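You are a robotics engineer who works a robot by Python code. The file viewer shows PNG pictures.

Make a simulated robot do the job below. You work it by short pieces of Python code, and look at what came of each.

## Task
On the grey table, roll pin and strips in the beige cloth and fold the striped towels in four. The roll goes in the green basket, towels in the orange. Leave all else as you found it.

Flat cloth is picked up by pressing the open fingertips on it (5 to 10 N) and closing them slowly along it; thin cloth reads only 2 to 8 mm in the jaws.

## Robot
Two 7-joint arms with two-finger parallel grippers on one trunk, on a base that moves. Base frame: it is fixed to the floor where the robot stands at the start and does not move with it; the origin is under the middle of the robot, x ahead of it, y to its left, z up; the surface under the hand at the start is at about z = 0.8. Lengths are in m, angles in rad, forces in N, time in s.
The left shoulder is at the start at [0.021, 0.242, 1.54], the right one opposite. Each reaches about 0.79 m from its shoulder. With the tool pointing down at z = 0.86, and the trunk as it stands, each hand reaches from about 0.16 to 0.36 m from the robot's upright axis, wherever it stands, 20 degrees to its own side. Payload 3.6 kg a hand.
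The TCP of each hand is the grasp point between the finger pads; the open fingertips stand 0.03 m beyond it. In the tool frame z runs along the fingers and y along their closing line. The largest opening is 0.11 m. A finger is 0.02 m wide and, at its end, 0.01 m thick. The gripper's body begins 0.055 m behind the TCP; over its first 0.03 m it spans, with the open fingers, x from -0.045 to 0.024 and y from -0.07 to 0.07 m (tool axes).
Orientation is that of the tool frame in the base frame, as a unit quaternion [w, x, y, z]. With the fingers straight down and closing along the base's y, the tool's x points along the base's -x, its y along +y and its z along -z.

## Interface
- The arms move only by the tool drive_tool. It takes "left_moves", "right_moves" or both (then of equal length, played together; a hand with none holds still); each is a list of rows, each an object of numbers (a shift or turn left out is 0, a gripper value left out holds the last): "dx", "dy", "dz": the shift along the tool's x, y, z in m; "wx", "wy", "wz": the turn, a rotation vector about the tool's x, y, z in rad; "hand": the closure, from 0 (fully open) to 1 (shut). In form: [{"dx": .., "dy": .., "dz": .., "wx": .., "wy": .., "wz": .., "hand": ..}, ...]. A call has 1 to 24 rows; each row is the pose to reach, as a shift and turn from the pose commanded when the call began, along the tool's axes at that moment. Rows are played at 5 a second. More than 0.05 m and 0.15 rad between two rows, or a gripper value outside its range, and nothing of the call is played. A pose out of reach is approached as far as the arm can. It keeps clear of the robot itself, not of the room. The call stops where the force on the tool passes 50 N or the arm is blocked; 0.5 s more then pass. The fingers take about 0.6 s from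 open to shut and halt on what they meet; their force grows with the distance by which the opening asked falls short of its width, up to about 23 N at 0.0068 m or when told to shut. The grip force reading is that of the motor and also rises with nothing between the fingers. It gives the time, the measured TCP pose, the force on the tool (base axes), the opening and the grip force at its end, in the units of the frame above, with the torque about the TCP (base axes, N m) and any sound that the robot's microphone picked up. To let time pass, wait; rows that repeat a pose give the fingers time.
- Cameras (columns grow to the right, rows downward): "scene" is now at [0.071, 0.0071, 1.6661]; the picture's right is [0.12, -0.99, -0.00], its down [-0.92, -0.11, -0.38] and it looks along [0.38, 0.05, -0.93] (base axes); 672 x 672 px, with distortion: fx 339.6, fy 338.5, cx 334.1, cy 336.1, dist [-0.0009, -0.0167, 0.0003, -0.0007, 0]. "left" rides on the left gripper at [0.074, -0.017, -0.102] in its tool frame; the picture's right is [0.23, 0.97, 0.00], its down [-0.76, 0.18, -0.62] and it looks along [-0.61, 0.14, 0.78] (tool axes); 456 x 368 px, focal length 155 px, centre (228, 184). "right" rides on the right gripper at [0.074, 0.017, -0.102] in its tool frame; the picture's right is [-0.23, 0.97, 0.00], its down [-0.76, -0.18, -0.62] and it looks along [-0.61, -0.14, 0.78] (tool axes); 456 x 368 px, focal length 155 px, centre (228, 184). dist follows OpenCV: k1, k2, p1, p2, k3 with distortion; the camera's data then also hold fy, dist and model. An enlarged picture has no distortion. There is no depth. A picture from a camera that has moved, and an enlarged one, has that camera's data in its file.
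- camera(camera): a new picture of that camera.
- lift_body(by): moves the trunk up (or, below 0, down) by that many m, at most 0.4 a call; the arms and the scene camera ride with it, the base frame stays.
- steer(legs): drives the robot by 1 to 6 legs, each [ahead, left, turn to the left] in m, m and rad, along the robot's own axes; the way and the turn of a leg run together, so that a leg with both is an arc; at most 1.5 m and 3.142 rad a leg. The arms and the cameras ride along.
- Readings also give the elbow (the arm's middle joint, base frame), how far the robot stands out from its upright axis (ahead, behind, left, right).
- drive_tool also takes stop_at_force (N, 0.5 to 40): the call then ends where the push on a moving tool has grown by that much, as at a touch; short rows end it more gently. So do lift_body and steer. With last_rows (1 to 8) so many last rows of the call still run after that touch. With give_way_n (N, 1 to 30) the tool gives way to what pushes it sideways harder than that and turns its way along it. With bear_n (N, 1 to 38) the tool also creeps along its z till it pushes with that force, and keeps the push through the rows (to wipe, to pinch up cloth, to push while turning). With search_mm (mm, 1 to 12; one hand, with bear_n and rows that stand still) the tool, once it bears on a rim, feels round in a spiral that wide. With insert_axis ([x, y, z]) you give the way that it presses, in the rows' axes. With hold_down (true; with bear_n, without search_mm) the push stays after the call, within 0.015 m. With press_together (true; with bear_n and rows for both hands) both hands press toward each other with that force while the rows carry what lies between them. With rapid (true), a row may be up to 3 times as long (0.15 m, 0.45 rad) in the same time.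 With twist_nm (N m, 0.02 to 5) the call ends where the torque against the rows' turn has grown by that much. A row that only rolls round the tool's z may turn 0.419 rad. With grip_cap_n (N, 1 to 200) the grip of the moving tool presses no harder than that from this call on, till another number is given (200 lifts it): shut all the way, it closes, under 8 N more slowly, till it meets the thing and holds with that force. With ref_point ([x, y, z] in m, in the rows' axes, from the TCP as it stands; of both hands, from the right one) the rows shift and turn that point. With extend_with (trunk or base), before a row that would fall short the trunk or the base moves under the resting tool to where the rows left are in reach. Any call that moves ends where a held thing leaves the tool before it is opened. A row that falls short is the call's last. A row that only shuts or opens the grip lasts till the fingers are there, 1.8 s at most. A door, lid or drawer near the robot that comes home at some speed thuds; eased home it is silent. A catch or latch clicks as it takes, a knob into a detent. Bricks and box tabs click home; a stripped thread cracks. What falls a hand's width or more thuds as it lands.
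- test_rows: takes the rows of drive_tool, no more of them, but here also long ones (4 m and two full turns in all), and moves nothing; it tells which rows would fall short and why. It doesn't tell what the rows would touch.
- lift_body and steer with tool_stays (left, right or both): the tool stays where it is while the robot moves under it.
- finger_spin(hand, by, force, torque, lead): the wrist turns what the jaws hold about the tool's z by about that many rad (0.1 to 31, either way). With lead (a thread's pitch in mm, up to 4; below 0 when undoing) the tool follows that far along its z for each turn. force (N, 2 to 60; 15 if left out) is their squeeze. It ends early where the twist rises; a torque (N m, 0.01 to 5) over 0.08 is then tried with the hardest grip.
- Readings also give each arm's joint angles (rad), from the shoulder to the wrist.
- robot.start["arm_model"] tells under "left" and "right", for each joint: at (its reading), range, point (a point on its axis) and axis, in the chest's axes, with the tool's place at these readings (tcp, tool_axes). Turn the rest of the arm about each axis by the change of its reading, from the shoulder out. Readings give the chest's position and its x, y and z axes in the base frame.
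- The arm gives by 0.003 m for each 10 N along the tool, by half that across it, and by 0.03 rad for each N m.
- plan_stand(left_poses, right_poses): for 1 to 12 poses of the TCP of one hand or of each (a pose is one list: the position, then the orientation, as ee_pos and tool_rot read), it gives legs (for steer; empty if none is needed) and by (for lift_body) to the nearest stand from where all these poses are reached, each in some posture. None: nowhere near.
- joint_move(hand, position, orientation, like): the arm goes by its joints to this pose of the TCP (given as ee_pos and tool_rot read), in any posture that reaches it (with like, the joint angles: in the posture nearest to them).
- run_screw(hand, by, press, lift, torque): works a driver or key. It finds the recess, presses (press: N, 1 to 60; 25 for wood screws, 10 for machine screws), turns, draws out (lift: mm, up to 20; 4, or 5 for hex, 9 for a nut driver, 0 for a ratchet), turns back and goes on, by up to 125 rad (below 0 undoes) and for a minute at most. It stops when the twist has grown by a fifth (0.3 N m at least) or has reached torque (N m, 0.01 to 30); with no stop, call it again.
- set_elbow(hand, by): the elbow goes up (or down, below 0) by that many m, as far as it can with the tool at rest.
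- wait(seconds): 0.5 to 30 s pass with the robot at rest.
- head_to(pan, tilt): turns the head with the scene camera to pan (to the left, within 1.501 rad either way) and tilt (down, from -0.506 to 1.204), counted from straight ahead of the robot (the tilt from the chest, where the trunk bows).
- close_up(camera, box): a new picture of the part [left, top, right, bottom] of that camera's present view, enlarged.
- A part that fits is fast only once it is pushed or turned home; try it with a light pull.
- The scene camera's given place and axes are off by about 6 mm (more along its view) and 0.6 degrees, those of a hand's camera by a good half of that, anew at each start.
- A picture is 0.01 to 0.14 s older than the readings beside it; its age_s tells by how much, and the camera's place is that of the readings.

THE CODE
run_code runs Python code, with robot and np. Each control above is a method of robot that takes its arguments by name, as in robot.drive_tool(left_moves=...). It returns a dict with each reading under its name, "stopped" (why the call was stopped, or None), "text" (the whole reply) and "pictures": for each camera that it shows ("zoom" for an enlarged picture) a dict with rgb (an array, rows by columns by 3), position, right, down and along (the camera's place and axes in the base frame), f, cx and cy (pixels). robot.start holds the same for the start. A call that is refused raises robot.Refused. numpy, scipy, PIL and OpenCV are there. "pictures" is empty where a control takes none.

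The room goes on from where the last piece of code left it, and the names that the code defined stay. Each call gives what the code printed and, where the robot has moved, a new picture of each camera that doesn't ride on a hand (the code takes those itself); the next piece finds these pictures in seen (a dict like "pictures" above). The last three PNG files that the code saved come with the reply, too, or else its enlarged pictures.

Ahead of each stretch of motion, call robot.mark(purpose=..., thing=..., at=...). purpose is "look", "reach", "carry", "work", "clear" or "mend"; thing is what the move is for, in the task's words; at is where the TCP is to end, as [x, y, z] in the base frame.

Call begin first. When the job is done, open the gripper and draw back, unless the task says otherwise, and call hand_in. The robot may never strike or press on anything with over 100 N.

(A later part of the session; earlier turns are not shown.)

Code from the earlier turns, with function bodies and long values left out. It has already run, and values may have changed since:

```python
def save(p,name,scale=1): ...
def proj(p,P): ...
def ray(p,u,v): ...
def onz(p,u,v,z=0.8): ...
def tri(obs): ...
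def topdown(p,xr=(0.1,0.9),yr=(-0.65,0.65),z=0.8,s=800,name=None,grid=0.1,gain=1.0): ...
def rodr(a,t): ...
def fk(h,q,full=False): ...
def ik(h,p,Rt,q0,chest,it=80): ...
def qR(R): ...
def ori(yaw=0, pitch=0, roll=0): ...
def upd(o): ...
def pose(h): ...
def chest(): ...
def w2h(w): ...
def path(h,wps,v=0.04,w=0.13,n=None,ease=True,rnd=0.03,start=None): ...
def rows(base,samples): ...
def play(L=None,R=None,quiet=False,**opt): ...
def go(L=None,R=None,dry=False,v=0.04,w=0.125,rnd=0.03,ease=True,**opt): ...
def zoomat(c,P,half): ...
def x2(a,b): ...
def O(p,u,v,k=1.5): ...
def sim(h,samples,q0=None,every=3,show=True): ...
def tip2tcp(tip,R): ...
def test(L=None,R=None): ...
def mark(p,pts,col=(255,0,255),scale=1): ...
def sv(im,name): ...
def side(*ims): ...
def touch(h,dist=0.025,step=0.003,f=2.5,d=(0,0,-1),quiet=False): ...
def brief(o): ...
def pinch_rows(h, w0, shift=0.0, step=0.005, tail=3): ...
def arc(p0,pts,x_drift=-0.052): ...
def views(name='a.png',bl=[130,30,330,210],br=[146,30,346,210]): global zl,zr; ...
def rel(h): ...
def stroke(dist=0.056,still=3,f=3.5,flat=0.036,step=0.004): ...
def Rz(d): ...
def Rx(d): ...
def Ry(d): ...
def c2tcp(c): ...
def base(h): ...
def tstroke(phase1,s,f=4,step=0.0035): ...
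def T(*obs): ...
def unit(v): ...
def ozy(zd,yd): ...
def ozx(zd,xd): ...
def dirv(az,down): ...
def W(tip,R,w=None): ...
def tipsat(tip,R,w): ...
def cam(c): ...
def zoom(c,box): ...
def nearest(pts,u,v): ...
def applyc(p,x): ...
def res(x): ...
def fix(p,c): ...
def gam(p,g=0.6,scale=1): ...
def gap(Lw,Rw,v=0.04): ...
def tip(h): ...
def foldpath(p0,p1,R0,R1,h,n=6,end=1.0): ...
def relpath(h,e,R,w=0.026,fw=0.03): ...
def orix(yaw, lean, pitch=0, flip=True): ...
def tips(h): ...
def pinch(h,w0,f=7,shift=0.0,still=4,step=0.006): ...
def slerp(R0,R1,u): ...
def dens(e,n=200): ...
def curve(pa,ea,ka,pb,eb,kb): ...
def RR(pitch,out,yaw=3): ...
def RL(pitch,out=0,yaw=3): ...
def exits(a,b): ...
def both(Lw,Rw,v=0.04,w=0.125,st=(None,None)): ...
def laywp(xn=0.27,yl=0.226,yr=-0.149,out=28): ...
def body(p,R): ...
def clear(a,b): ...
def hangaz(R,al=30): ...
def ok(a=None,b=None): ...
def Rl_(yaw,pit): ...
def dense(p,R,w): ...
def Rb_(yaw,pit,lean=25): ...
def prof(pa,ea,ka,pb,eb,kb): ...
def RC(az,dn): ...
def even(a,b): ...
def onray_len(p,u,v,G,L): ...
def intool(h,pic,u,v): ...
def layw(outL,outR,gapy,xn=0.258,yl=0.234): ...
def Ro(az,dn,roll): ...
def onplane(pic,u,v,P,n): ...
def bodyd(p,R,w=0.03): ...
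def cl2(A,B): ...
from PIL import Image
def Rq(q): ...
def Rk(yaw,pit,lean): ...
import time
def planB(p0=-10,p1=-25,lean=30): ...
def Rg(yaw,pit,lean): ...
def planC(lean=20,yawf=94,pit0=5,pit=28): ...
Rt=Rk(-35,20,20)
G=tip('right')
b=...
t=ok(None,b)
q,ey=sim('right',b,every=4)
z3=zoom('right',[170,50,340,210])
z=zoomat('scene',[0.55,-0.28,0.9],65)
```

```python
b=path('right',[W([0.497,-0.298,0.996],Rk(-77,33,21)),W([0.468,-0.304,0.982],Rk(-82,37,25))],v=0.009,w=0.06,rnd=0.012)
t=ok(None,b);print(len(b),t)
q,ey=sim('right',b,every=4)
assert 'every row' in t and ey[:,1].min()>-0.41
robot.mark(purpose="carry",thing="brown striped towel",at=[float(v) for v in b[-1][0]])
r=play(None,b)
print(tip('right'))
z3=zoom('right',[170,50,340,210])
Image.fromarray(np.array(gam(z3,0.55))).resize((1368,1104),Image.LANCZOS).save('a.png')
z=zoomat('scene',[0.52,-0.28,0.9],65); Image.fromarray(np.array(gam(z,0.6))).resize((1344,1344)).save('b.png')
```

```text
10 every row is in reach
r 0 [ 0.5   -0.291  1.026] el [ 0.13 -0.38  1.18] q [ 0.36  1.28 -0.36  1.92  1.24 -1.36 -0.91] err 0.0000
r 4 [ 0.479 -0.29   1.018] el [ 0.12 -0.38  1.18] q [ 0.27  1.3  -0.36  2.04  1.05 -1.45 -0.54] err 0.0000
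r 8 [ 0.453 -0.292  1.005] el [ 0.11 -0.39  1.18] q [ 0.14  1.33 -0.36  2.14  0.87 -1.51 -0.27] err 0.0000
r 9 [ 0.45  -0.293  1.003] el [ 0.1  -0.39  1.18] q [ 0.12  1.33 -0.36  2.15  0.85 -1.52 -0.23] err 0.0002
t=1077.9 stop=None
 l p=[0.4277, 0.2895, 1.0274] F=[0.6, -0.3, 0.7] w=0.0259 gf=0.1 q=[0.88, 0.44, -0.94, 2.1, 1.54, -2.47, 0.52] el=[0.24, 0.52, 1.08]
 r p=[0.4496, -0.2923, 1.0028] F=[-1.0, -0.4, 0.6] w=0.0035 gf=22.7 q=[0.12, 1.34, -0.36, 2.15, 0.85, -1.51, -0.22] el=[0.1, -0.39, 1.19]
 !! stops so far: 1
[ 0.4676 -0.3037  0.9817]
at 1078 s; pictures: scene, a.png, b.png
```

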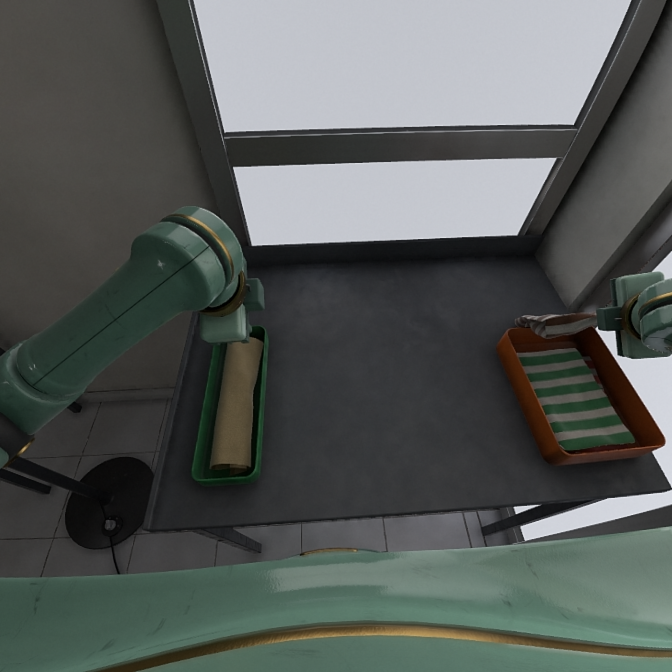

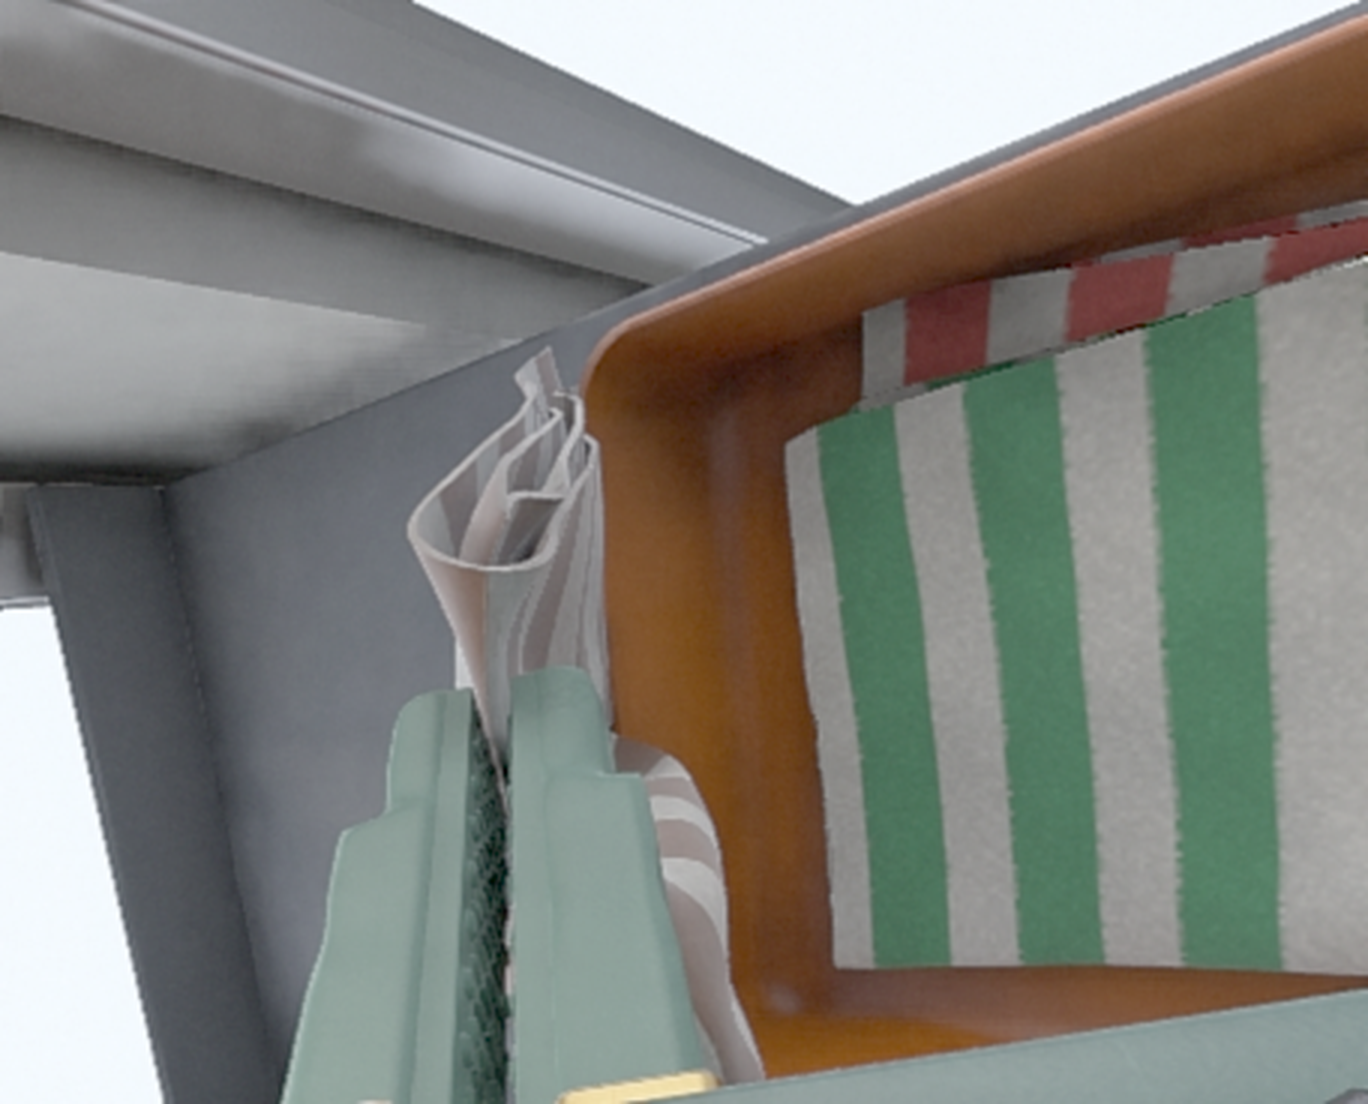

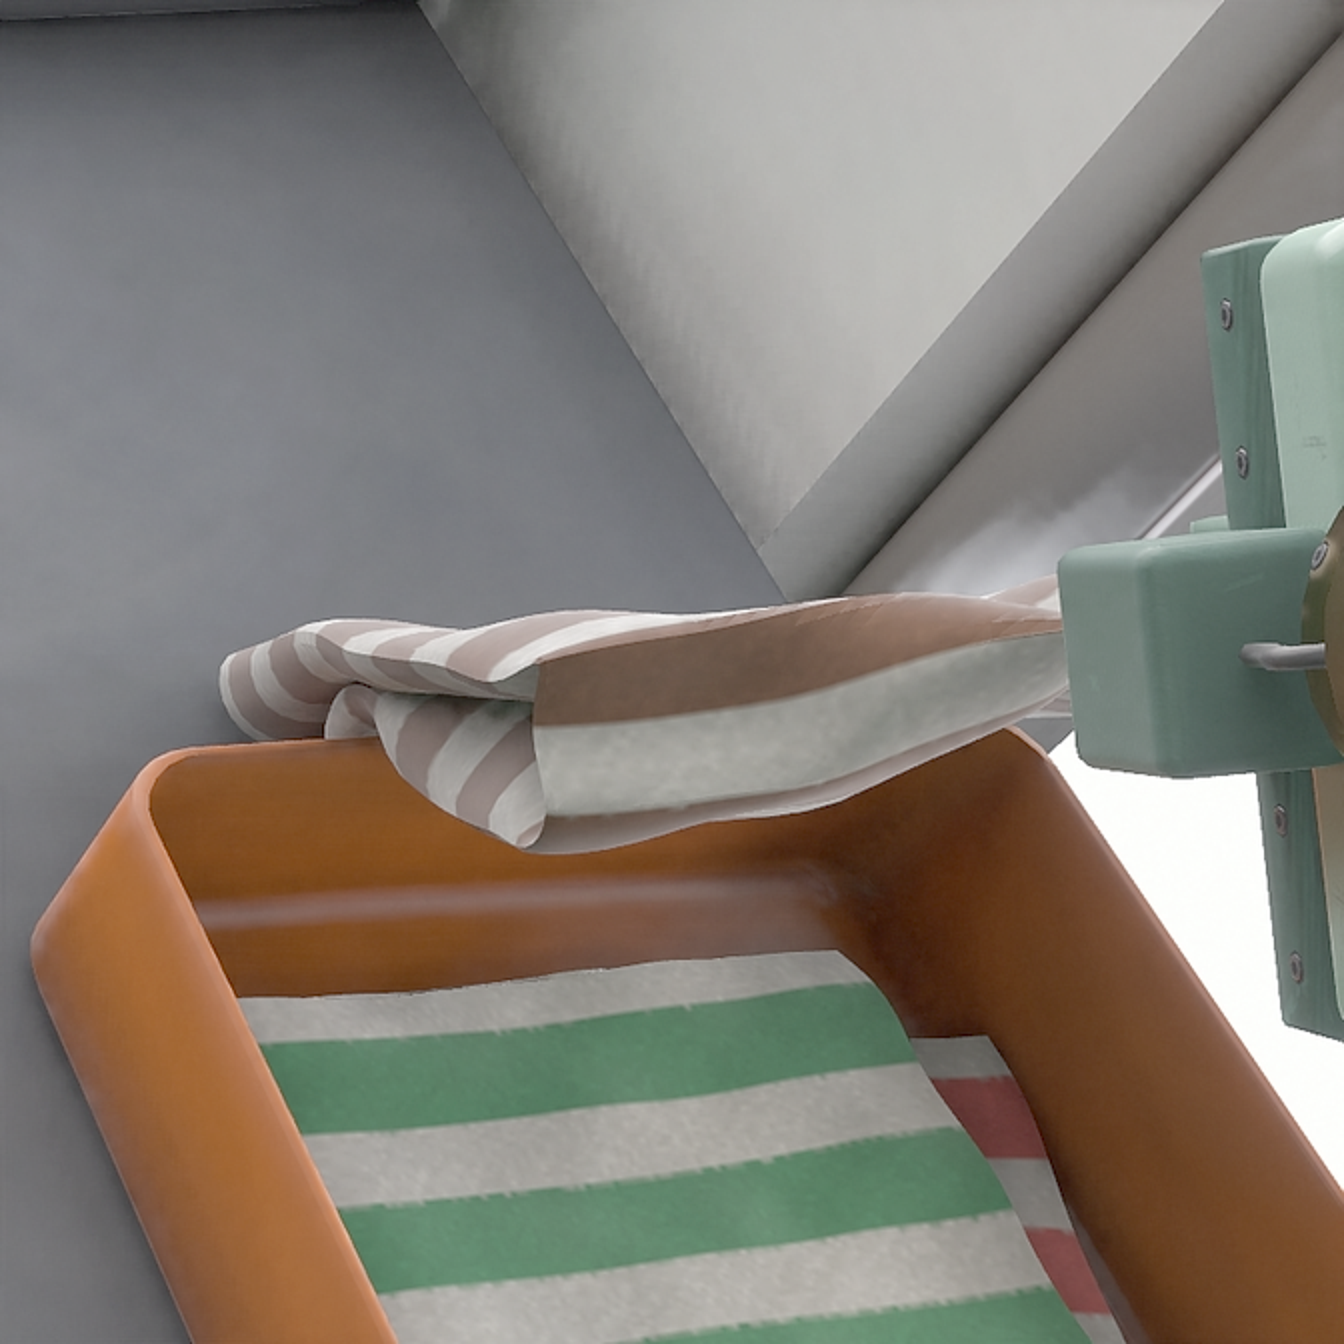

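```python
b=path('right',[W([0.44,-0.309,0.968],Rk(-81,37,23)),W([0.412,-0.314,0.949],Rk(-80,36,23))],v=0.009,w=0.06,rnd=0.012)
t=ok(None,b);print(len(b),t)
q,ey=sim('right',b,every=4)
assert 'every row' in t and ey[:,1].min()>-0.415
robot.mark(purpose="carry",thing="brown striped towel",at=[float(v) for v in b[-1][0]])
r=play(None,b)
print(tip('right'))
z3=zoom('right',[140,60,310,220])
Image.fromarray(np.array(gam(z3,0.55))).resize((1368,1104),Image.LANCZOS).save('a.png')
z=zoomat('scene',[0.49,-0.28,0.88],65); Image.fromarray(np.array(gam(z,0.6))).resize((1344,1344)).save('b.png')
```

```text
9 every row is in reach
r 0 [ 0.445 -0.293  1.   ] el [ 0.1  -0.39  1.19] q [ 0.08  1.37 -0.35  2.16  0.83 -1.47 -0.21] err 0.0000
r 4 [ 0.417 -0.3    0.986] el [ 0.1  -0.4   1.25] q [-0.09  1.57 -0.37  2.21  0.71 -1.26 -0.06] err 0.0000
r 8 [ 0.394 -0.304  0.971] el [ 0.1  -0.4   1.28] q [-0.14  1.67 -0.46  2.24  0.6  -1.18  0.07] err 0.0001
t=1080.2 stop=None
 l p=[0.4277, 0.2894, 1.0275] F=[0.6, -0.1, 0.7] w=0.0259 gf=0.1 q=[0.88, 0.44, -0.94, 2.1, 1.54, -2.47, 0.52] el=[0.24, 0.52, 1.08]
 r p=[0.3941, -0.3045, 0.9707] F=[-0.9, -0.6, 0.7] w=0.0035 gf=23.0 q=[-0.14, 1.67, -0.46, 2.24, 0.6, -1.18, 0.08] el=[0.1, -0.4, 1.28]
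 !! stops so far: 1
[ 0.412  -0.3144  0.9488]
at 1081 s; pictures: scene, a.png, b.png
```

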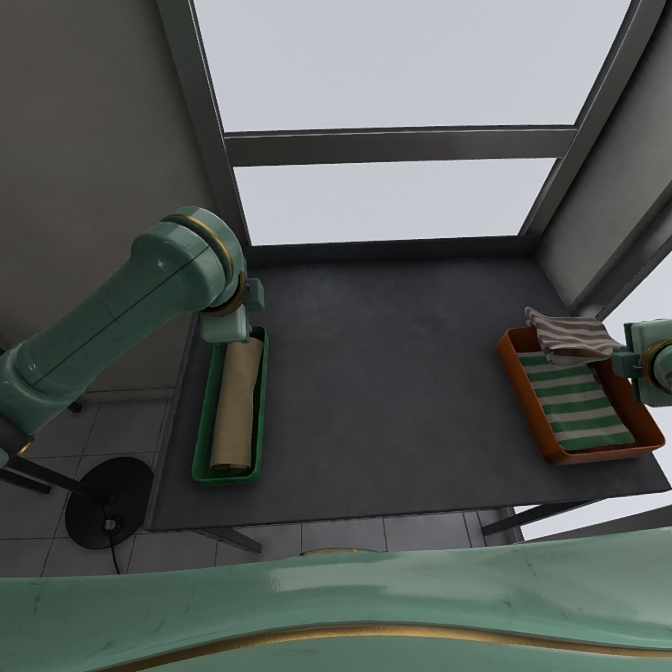

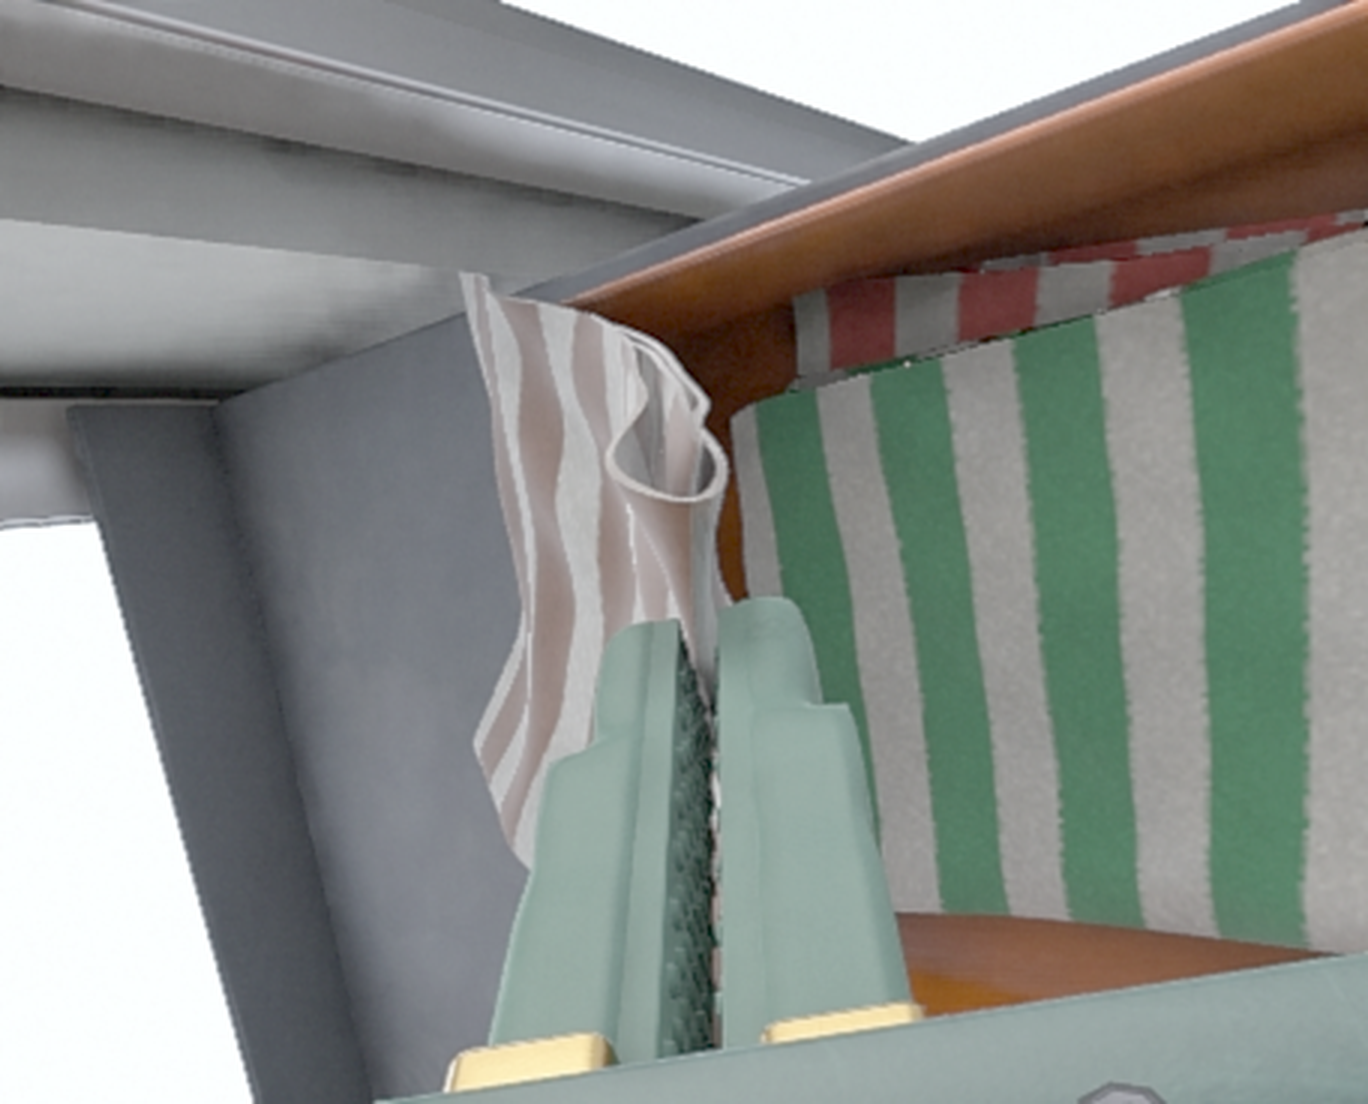

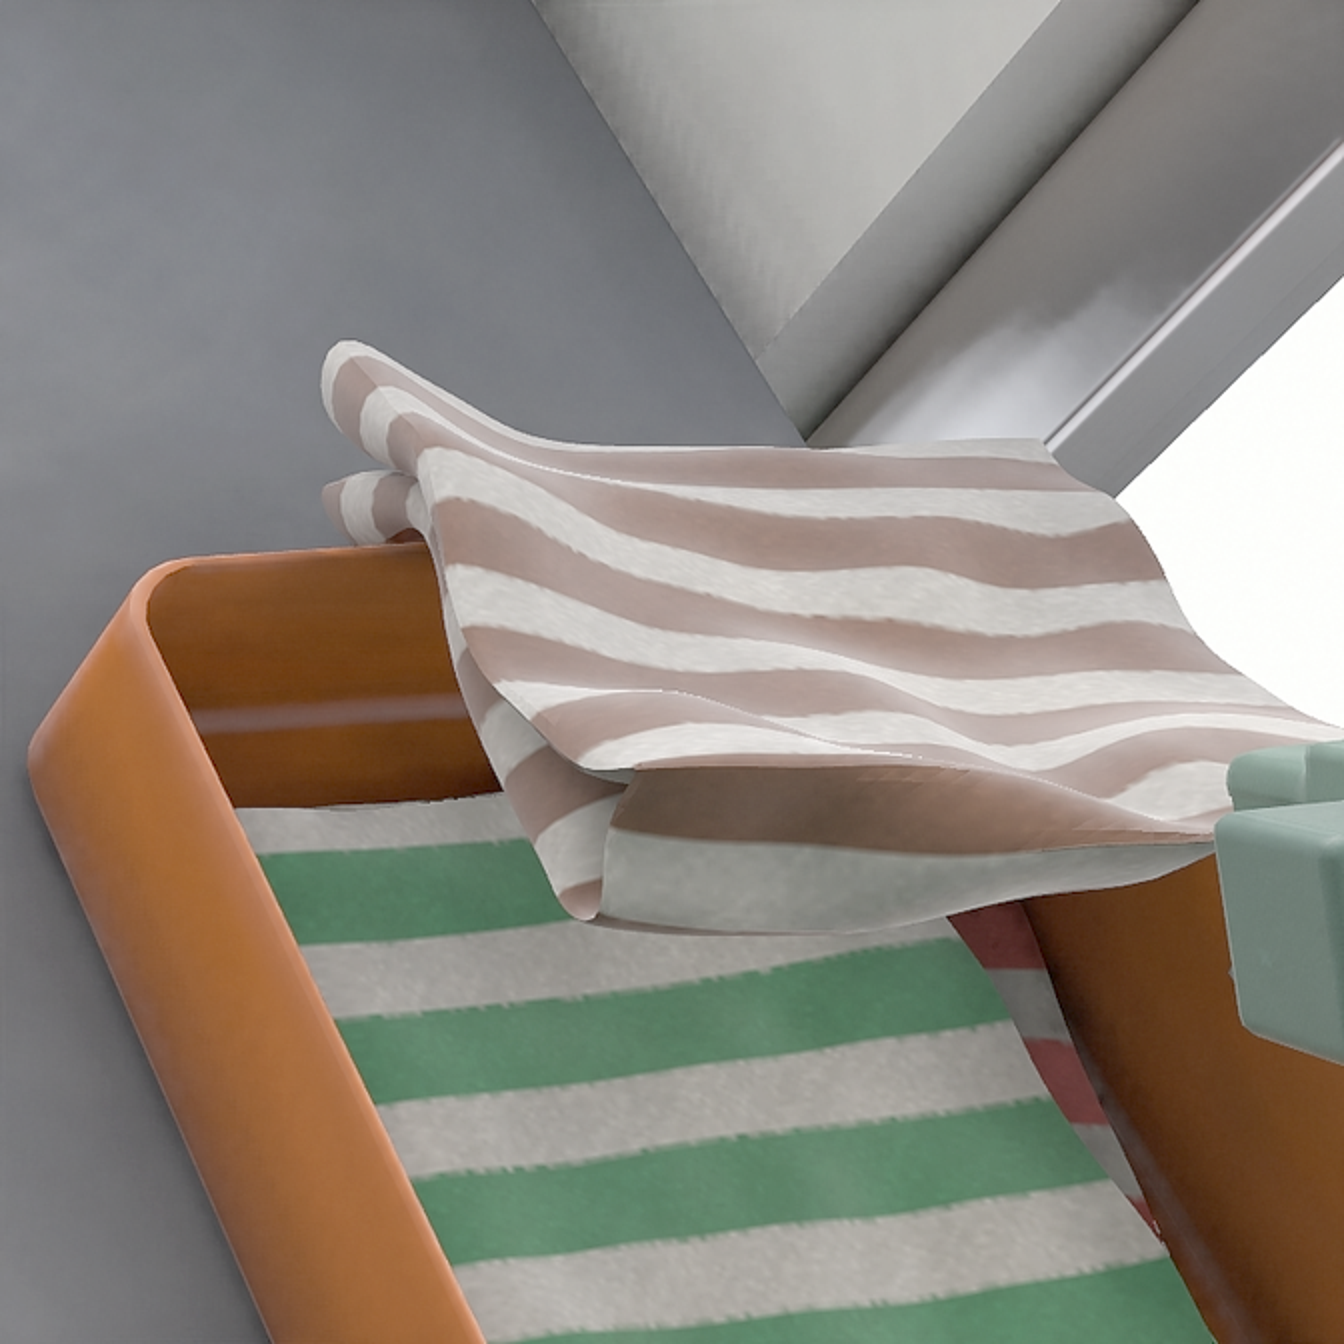

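```python
print('open far corner');T((z,1038,438,2),(z3,462,273,3))
G=tip('right')
for nm,(u,v),zs in (('lower tube at rim',(420,535),(0.86,)),('upper tube at rim',(420,470),(0.875,0.885)),('upper corner',(325,370),(0.875,0.89)),('lower corner',(322,495),(0.85,0.86)),('open edge at rim',(1115,497),(0.865,)),('crest end top',(636,770),(0.92,0.93)),('crest end low',(600,915),(0.89,0.90))):
    print(nm,[np.round(onz(z,u/2,v/2,zz),3) for zz in zs])
print(onray_len(z,612/2,830/2,G,0.098))
topdown(z,(0.36,0.62),(-0.43,-0.17),0.865,4000,name='a.png',grid=0.02,gain=1.6)
```

```text
open far corner
[ 0.563  -0.3955  0.863 ] [0.0004 0.0004]
lower tube at rim [array([ 0.538, -0.26 ,  0.86 ])]
upper tube at rim [array([ 0.543, -0.254,  0.875]), array([ 0.535, -0.247,  0.885])]
upper corner [array([ 0.569, -0.244,  0.875]), array([ 0.556, -0.232,  0.89 ])]
lower corner [array([ 0.556, -0.251,  0.85 ]), array([ 0.548, -0.243,  0.86 ])]
open edge at rim [array([ 0.546, -0.402,  0.865])]
crest end top [array([ 0.441, -0.235,  0.92 ]), array([ 0.434, -0.227,  0.93 ])]
crest end low [array([ 0.43, -0.24,  0.89]), array([ 0.424, -0.233,  0.9  ])]
[array([ 0.4228, -0.2192,  0.9286]), array([ 0.4528, -0.2553,  0.8822])]
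at 1081 s; pictures: a.png
```

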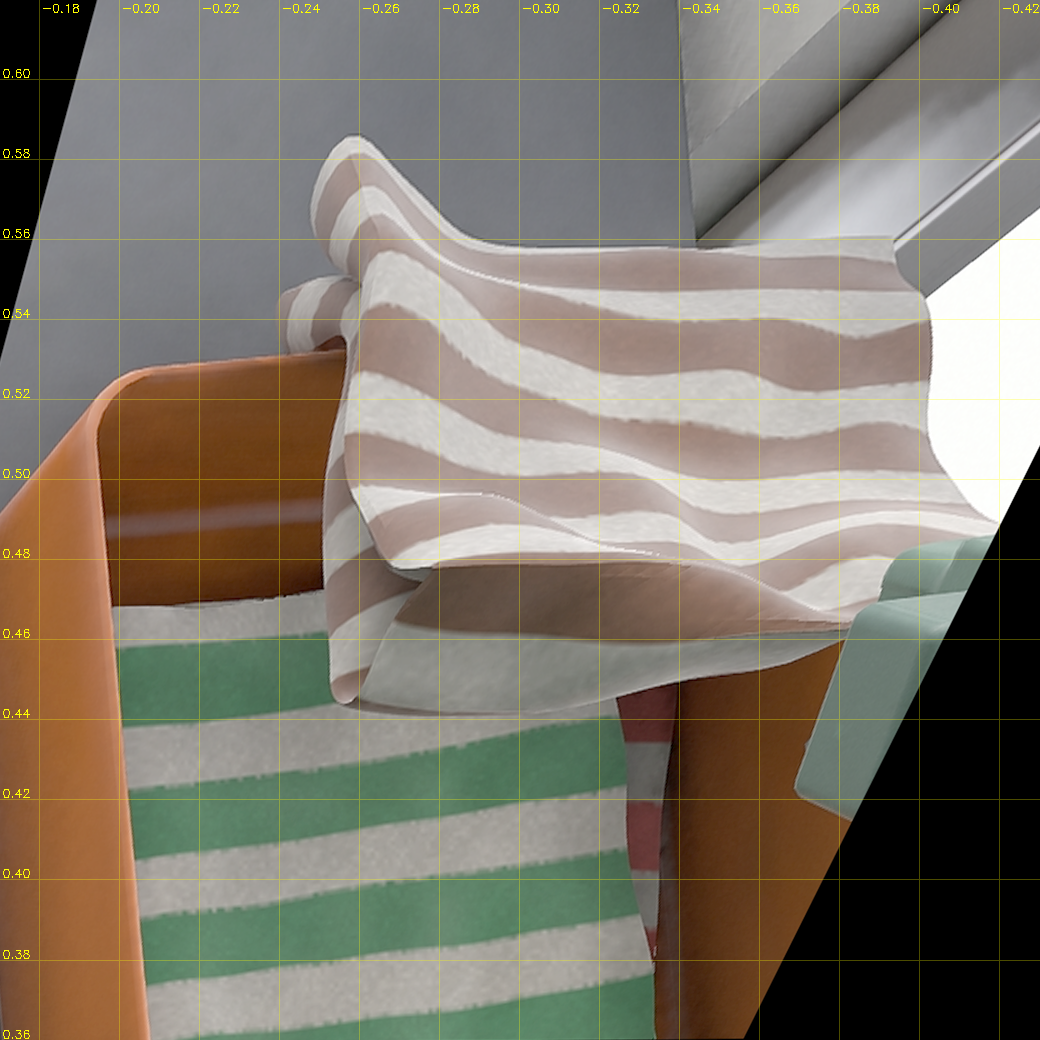

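```python
b=path('right',[W([0.416,-0.272,0.952],Rk(-72,38,11))],v=0.008,w=0.05)
t=ok(None,b);print(len(b),t)
q,ey=sim('right',b,every=4)
assert 'every row' in t and ey[:,1].min()>-0.415
robot.mark(purpose="carry",thing="brown striped towel",at=[float(v) for v in b[-1][0]])
r=play(None,b)
print(tip('right'))
z3=zoom('right',[140,60,310,220])
Image.fromarray(np.array(gam(z3,0.55))).resize((1368,1104),Image.LANCZOS).save('a.png')
z=zoomat('scene',[0.49,-0.28,0.88],65); Image.fromarray(np.array(gam(z,0.6))).resize((1344,1344)).save('b.png')
topdown(z,(0.36,0.62),(-0.43,-0.17),0.865,4000,name='c.png',grid=0.02,gain=1.6)
```

```text
8 every row is in reach
r 0 [ 0.394 -0.301  0.971] el [ 0.1  -0.4   1.28] q [-0.14  1.69 -0.47  2.24  0.58 -1.13  0.07] err 0.0002
r 4 [ 0.396 -0.283  0.973] el [ 0.11 -0.39  1.31] q [-0.13  1.78 -0.53  2.24  0.46 -0.85  0.02] err 0.0000
r 7 [ 0.397 -0.271  0.975] el [ 0.11 -0.39  1.32] q [-0.11  1.82 -0.56  2.23  0.39 -0.68 -0.01] err 0.0001
t=1082.4 stop=None
 l p=[0.4276, 0.2894, 1.0275] F=[0.7, -0.2, 0.6] w=0.0259 gf=0.0 q=[0.88, 0.44, -0.94, 2.1, 1.54, -2.47, 0.52] el=[0.24, 0.52, 1.08]
 r p=[0.3965, -0.2708, 0.9753] F=[-1.3, -1.0, 0.5] w=0.0035 gf=22.8 q=[-0.11, 1.82, -0.57, 2.23, 0.38, -0.67, -0.01] el=[0.11, -0.39, 1.32]
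 !! stops so far: 1
[ 0.4158 -0.2717  0.9524]
at 1083 s; pictures: scene, a.png, b.png, c.png
```

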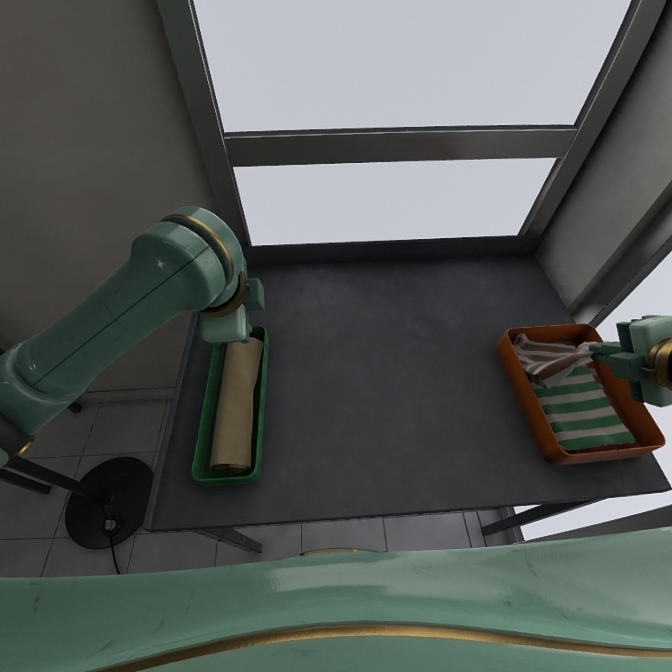

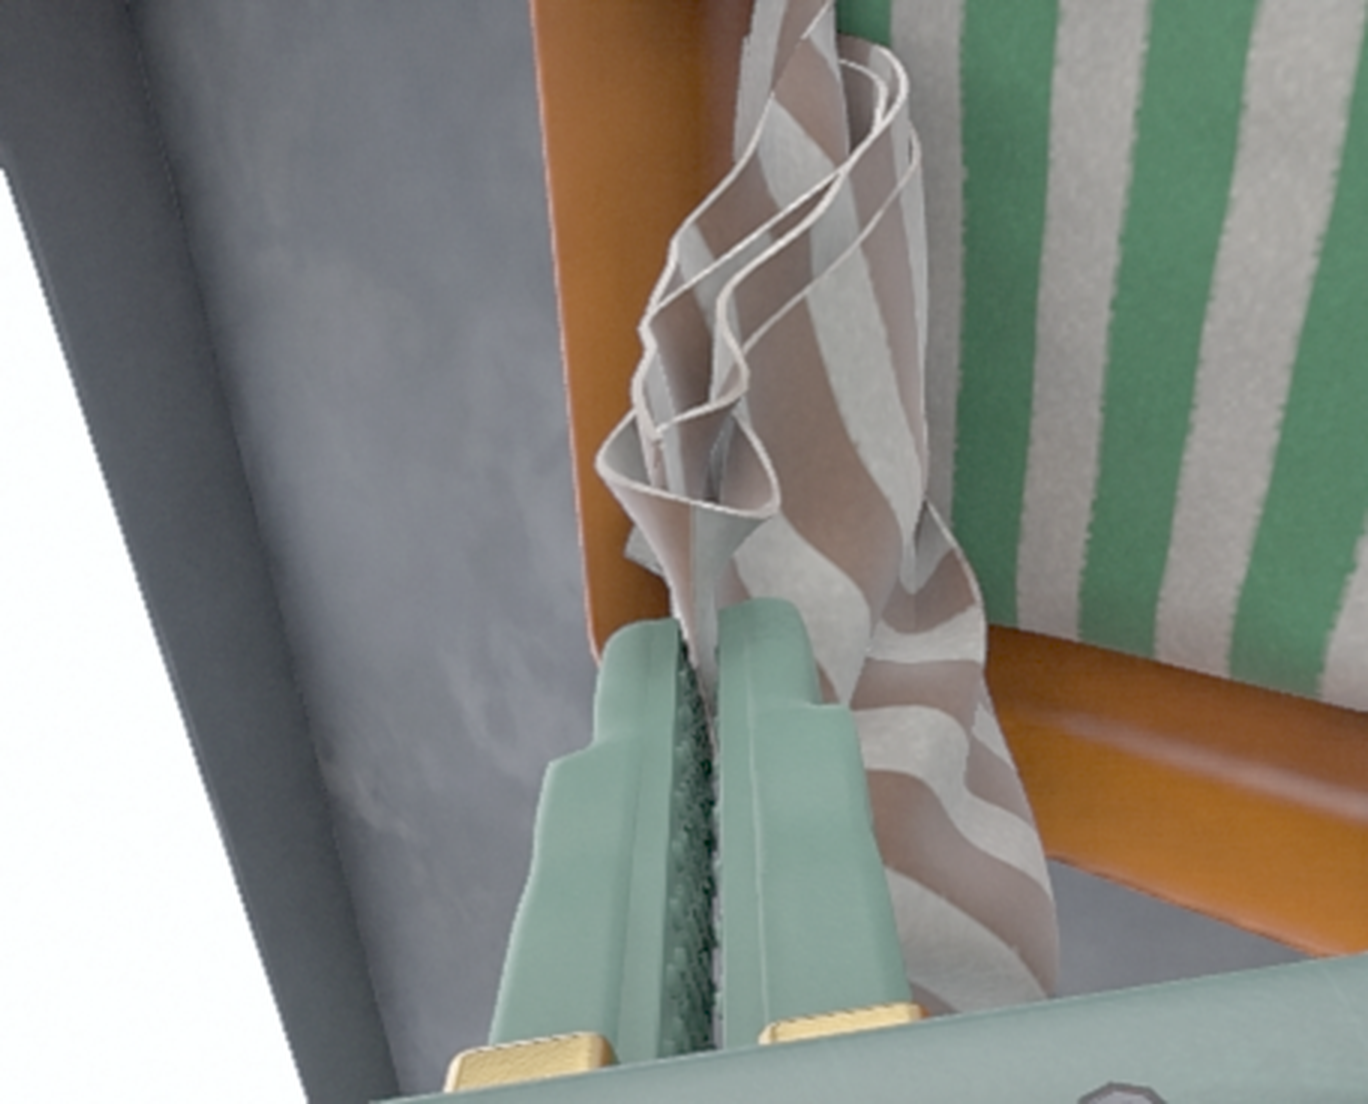

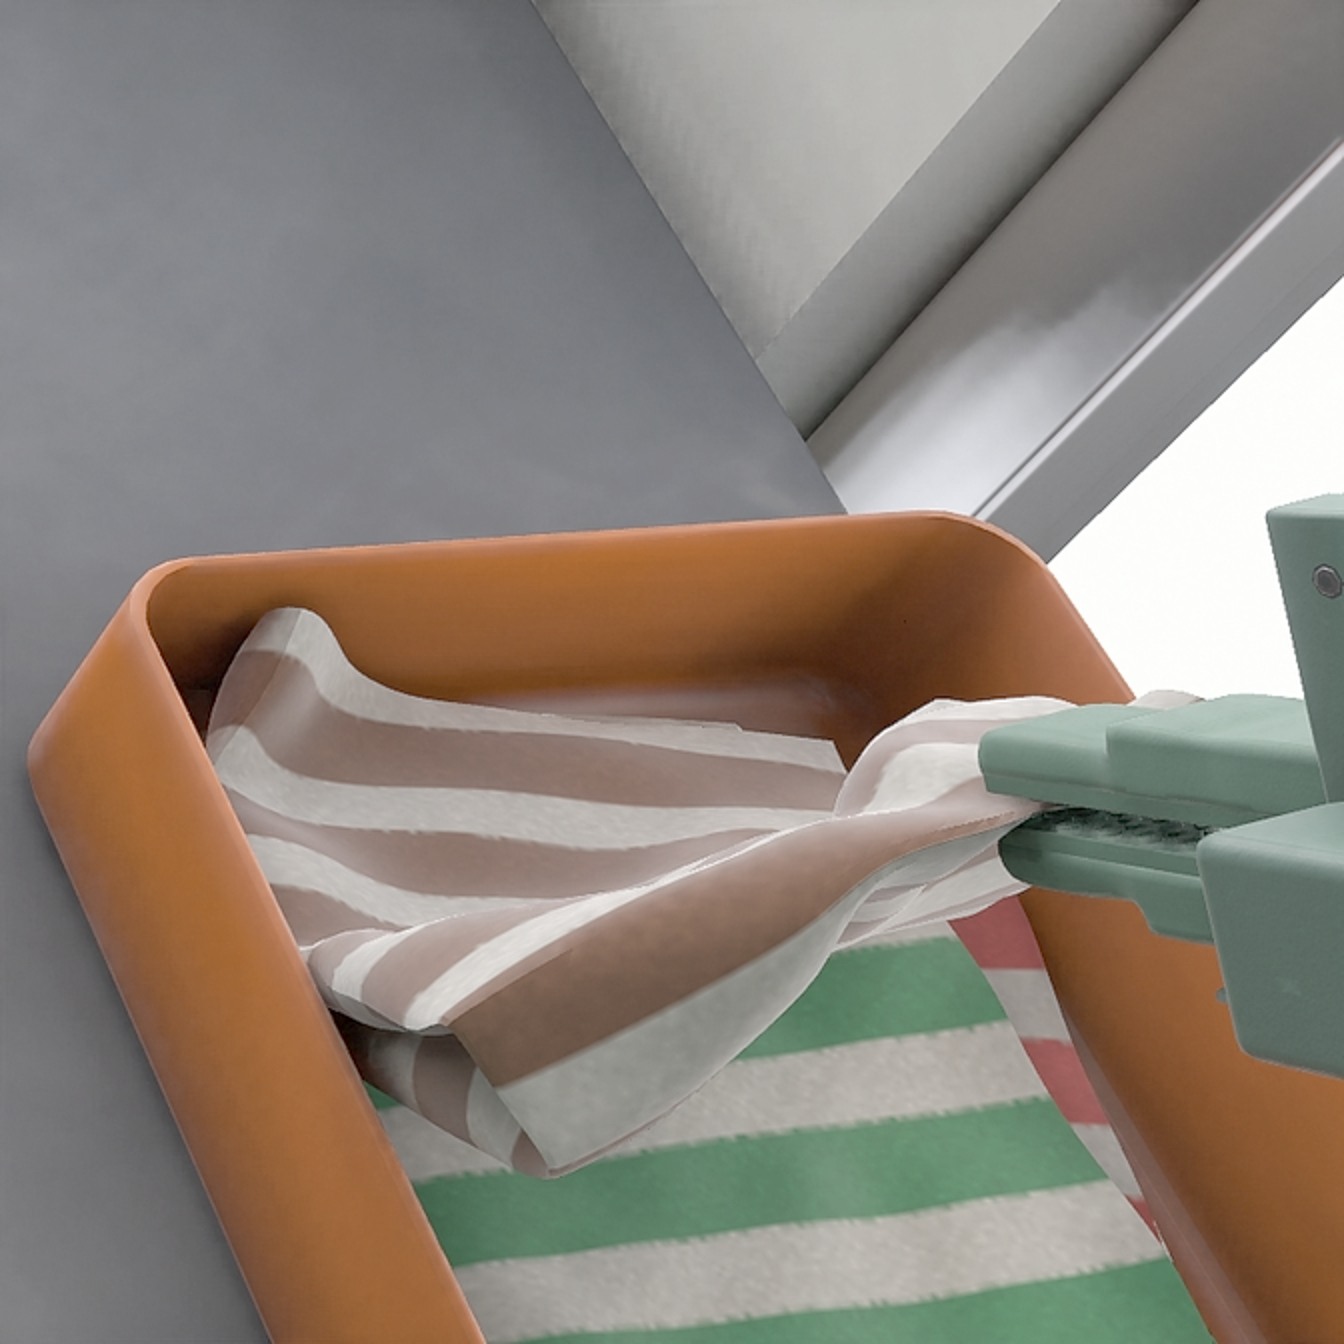

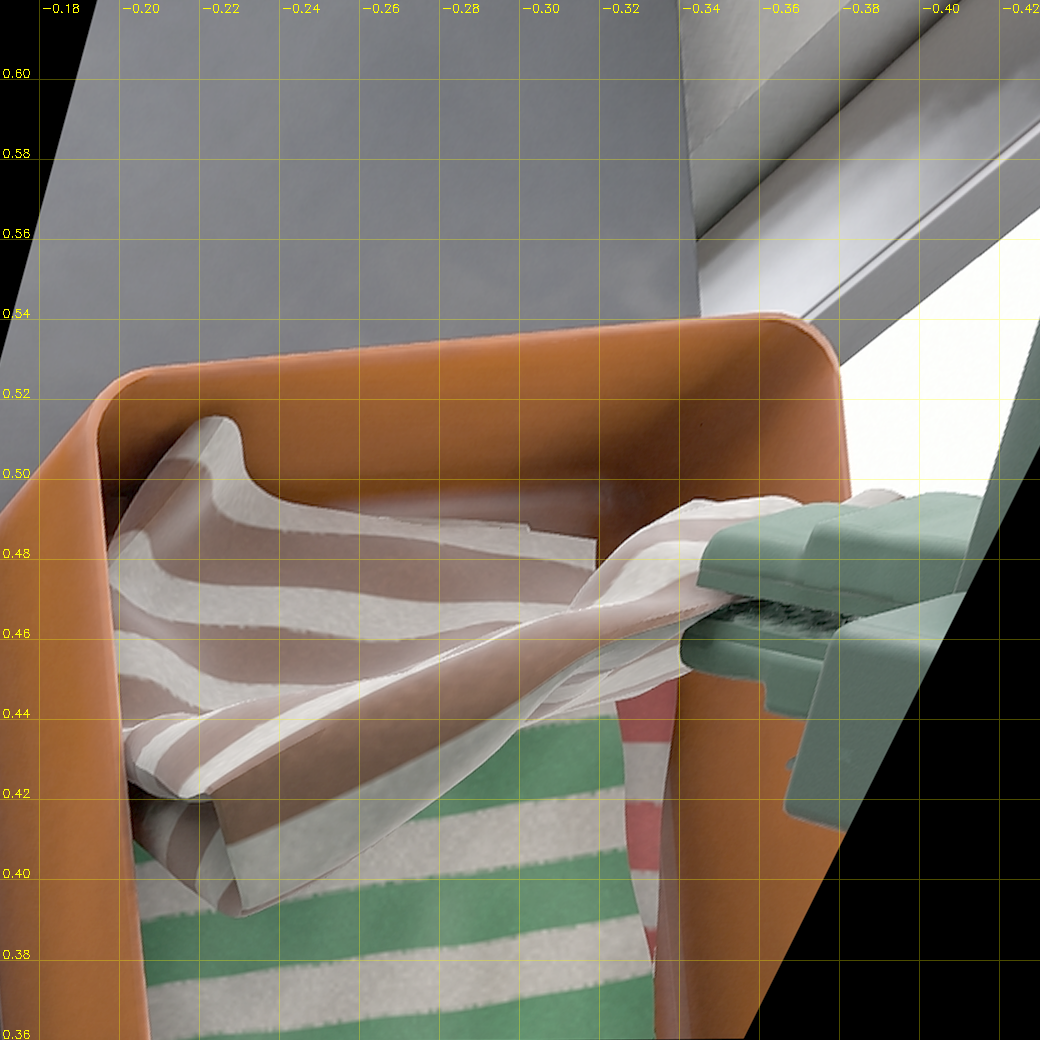

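```python
b=path('right',[W([0.388,-0.302,0.926],Rk(-79,34,20)),W([0.356,-0.322,0.888],Rk(-81,28,26))],v=0.010,w=0.06,rnd=0.015)
t=ok(None,b);print(len(b),t)
q,ey=sim('right',b,every=3)
assert 'every row' in t and ey[:,1].min()>-0.415
robot.mark(purpose="carry",thing="brown striped towel",at=[float(v) for v in b[-1][0]])
r=play(None,b)
print(tip('right'))
z3=cam('right')
Image.fromarray(np.array(gam(z3,0.6))).resize((1368,1104),Image.LANCZOS).save('a.png')
z=zoomat('scene',[0.42,-0.29,0.85],85); Image.fromarray(np.array(gam(z,0.6))).resize((1344,1344)).save('b.png')
topdown(z,(0.26,0.58),(-0.43,-0.17),0.84,3500,name='c.png',grid=0.02,gain=1.6)
```

```text
11 every row is in reach
r 0 [ 0.393 -0.274  0.972] el [ 0.11 -0.39  1.32] q [-0.11  1.81 -0.57  2.23  0.4  -0.73  0.01] err 0.0002
r 3 [ 0.376 -0.289  0.955] el [ 0.11 -0.4   1.29] q [-0.14  1.73 -0.55  2.26  0.48 -1.01  0.08] err 0.0000
r 6 [ 0.36  -0.3    0.935] el [ 0.1  -0.4   1.27] q [-0.17  1.64 -0.55  2.25  0.53 -1.18  0.09] err 0.0003
r 9 [ 0.344 -0.309  0.915] el [ 0.09 -0.4   1.24] q [-0.19  1.57 -0.56  2.22  0.56 -1.3   0.08] err 0.0002
r 10 [ 0.341 -0.31   0.911] el [ 0.09 -0.4   1.24] q [-0.19  1.55 -0.56  2.22  0.57 -1.31  0.08] err 0.0001
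t=1085.1 stop=None
 l p=[0.4277, 0.2894, 1.0275] F=[0.6, -0.1, 0.6] w=0.0259 gf=0.0 q=[0.88, 0.44, -0.94, 2.1, 1.54, -2.47, 0.52] el=[0.24, 0.52, 1.08]
 r p=[0.3416, -0.3094, 0.9111] F=[-0.5, -0.4, 0.7] w=0.0035 gf=23.2 q=[-0.18, 1.56, -0.58, 2.22, 0.56, -1.31, 0.09] el=[0.09, -0.4, 1.24]
 !! stops so far: 1
[ 0.3563 -0.3212  0.8878]
at 1085 s; pictures: scene, a.png, b.png, c.png
```

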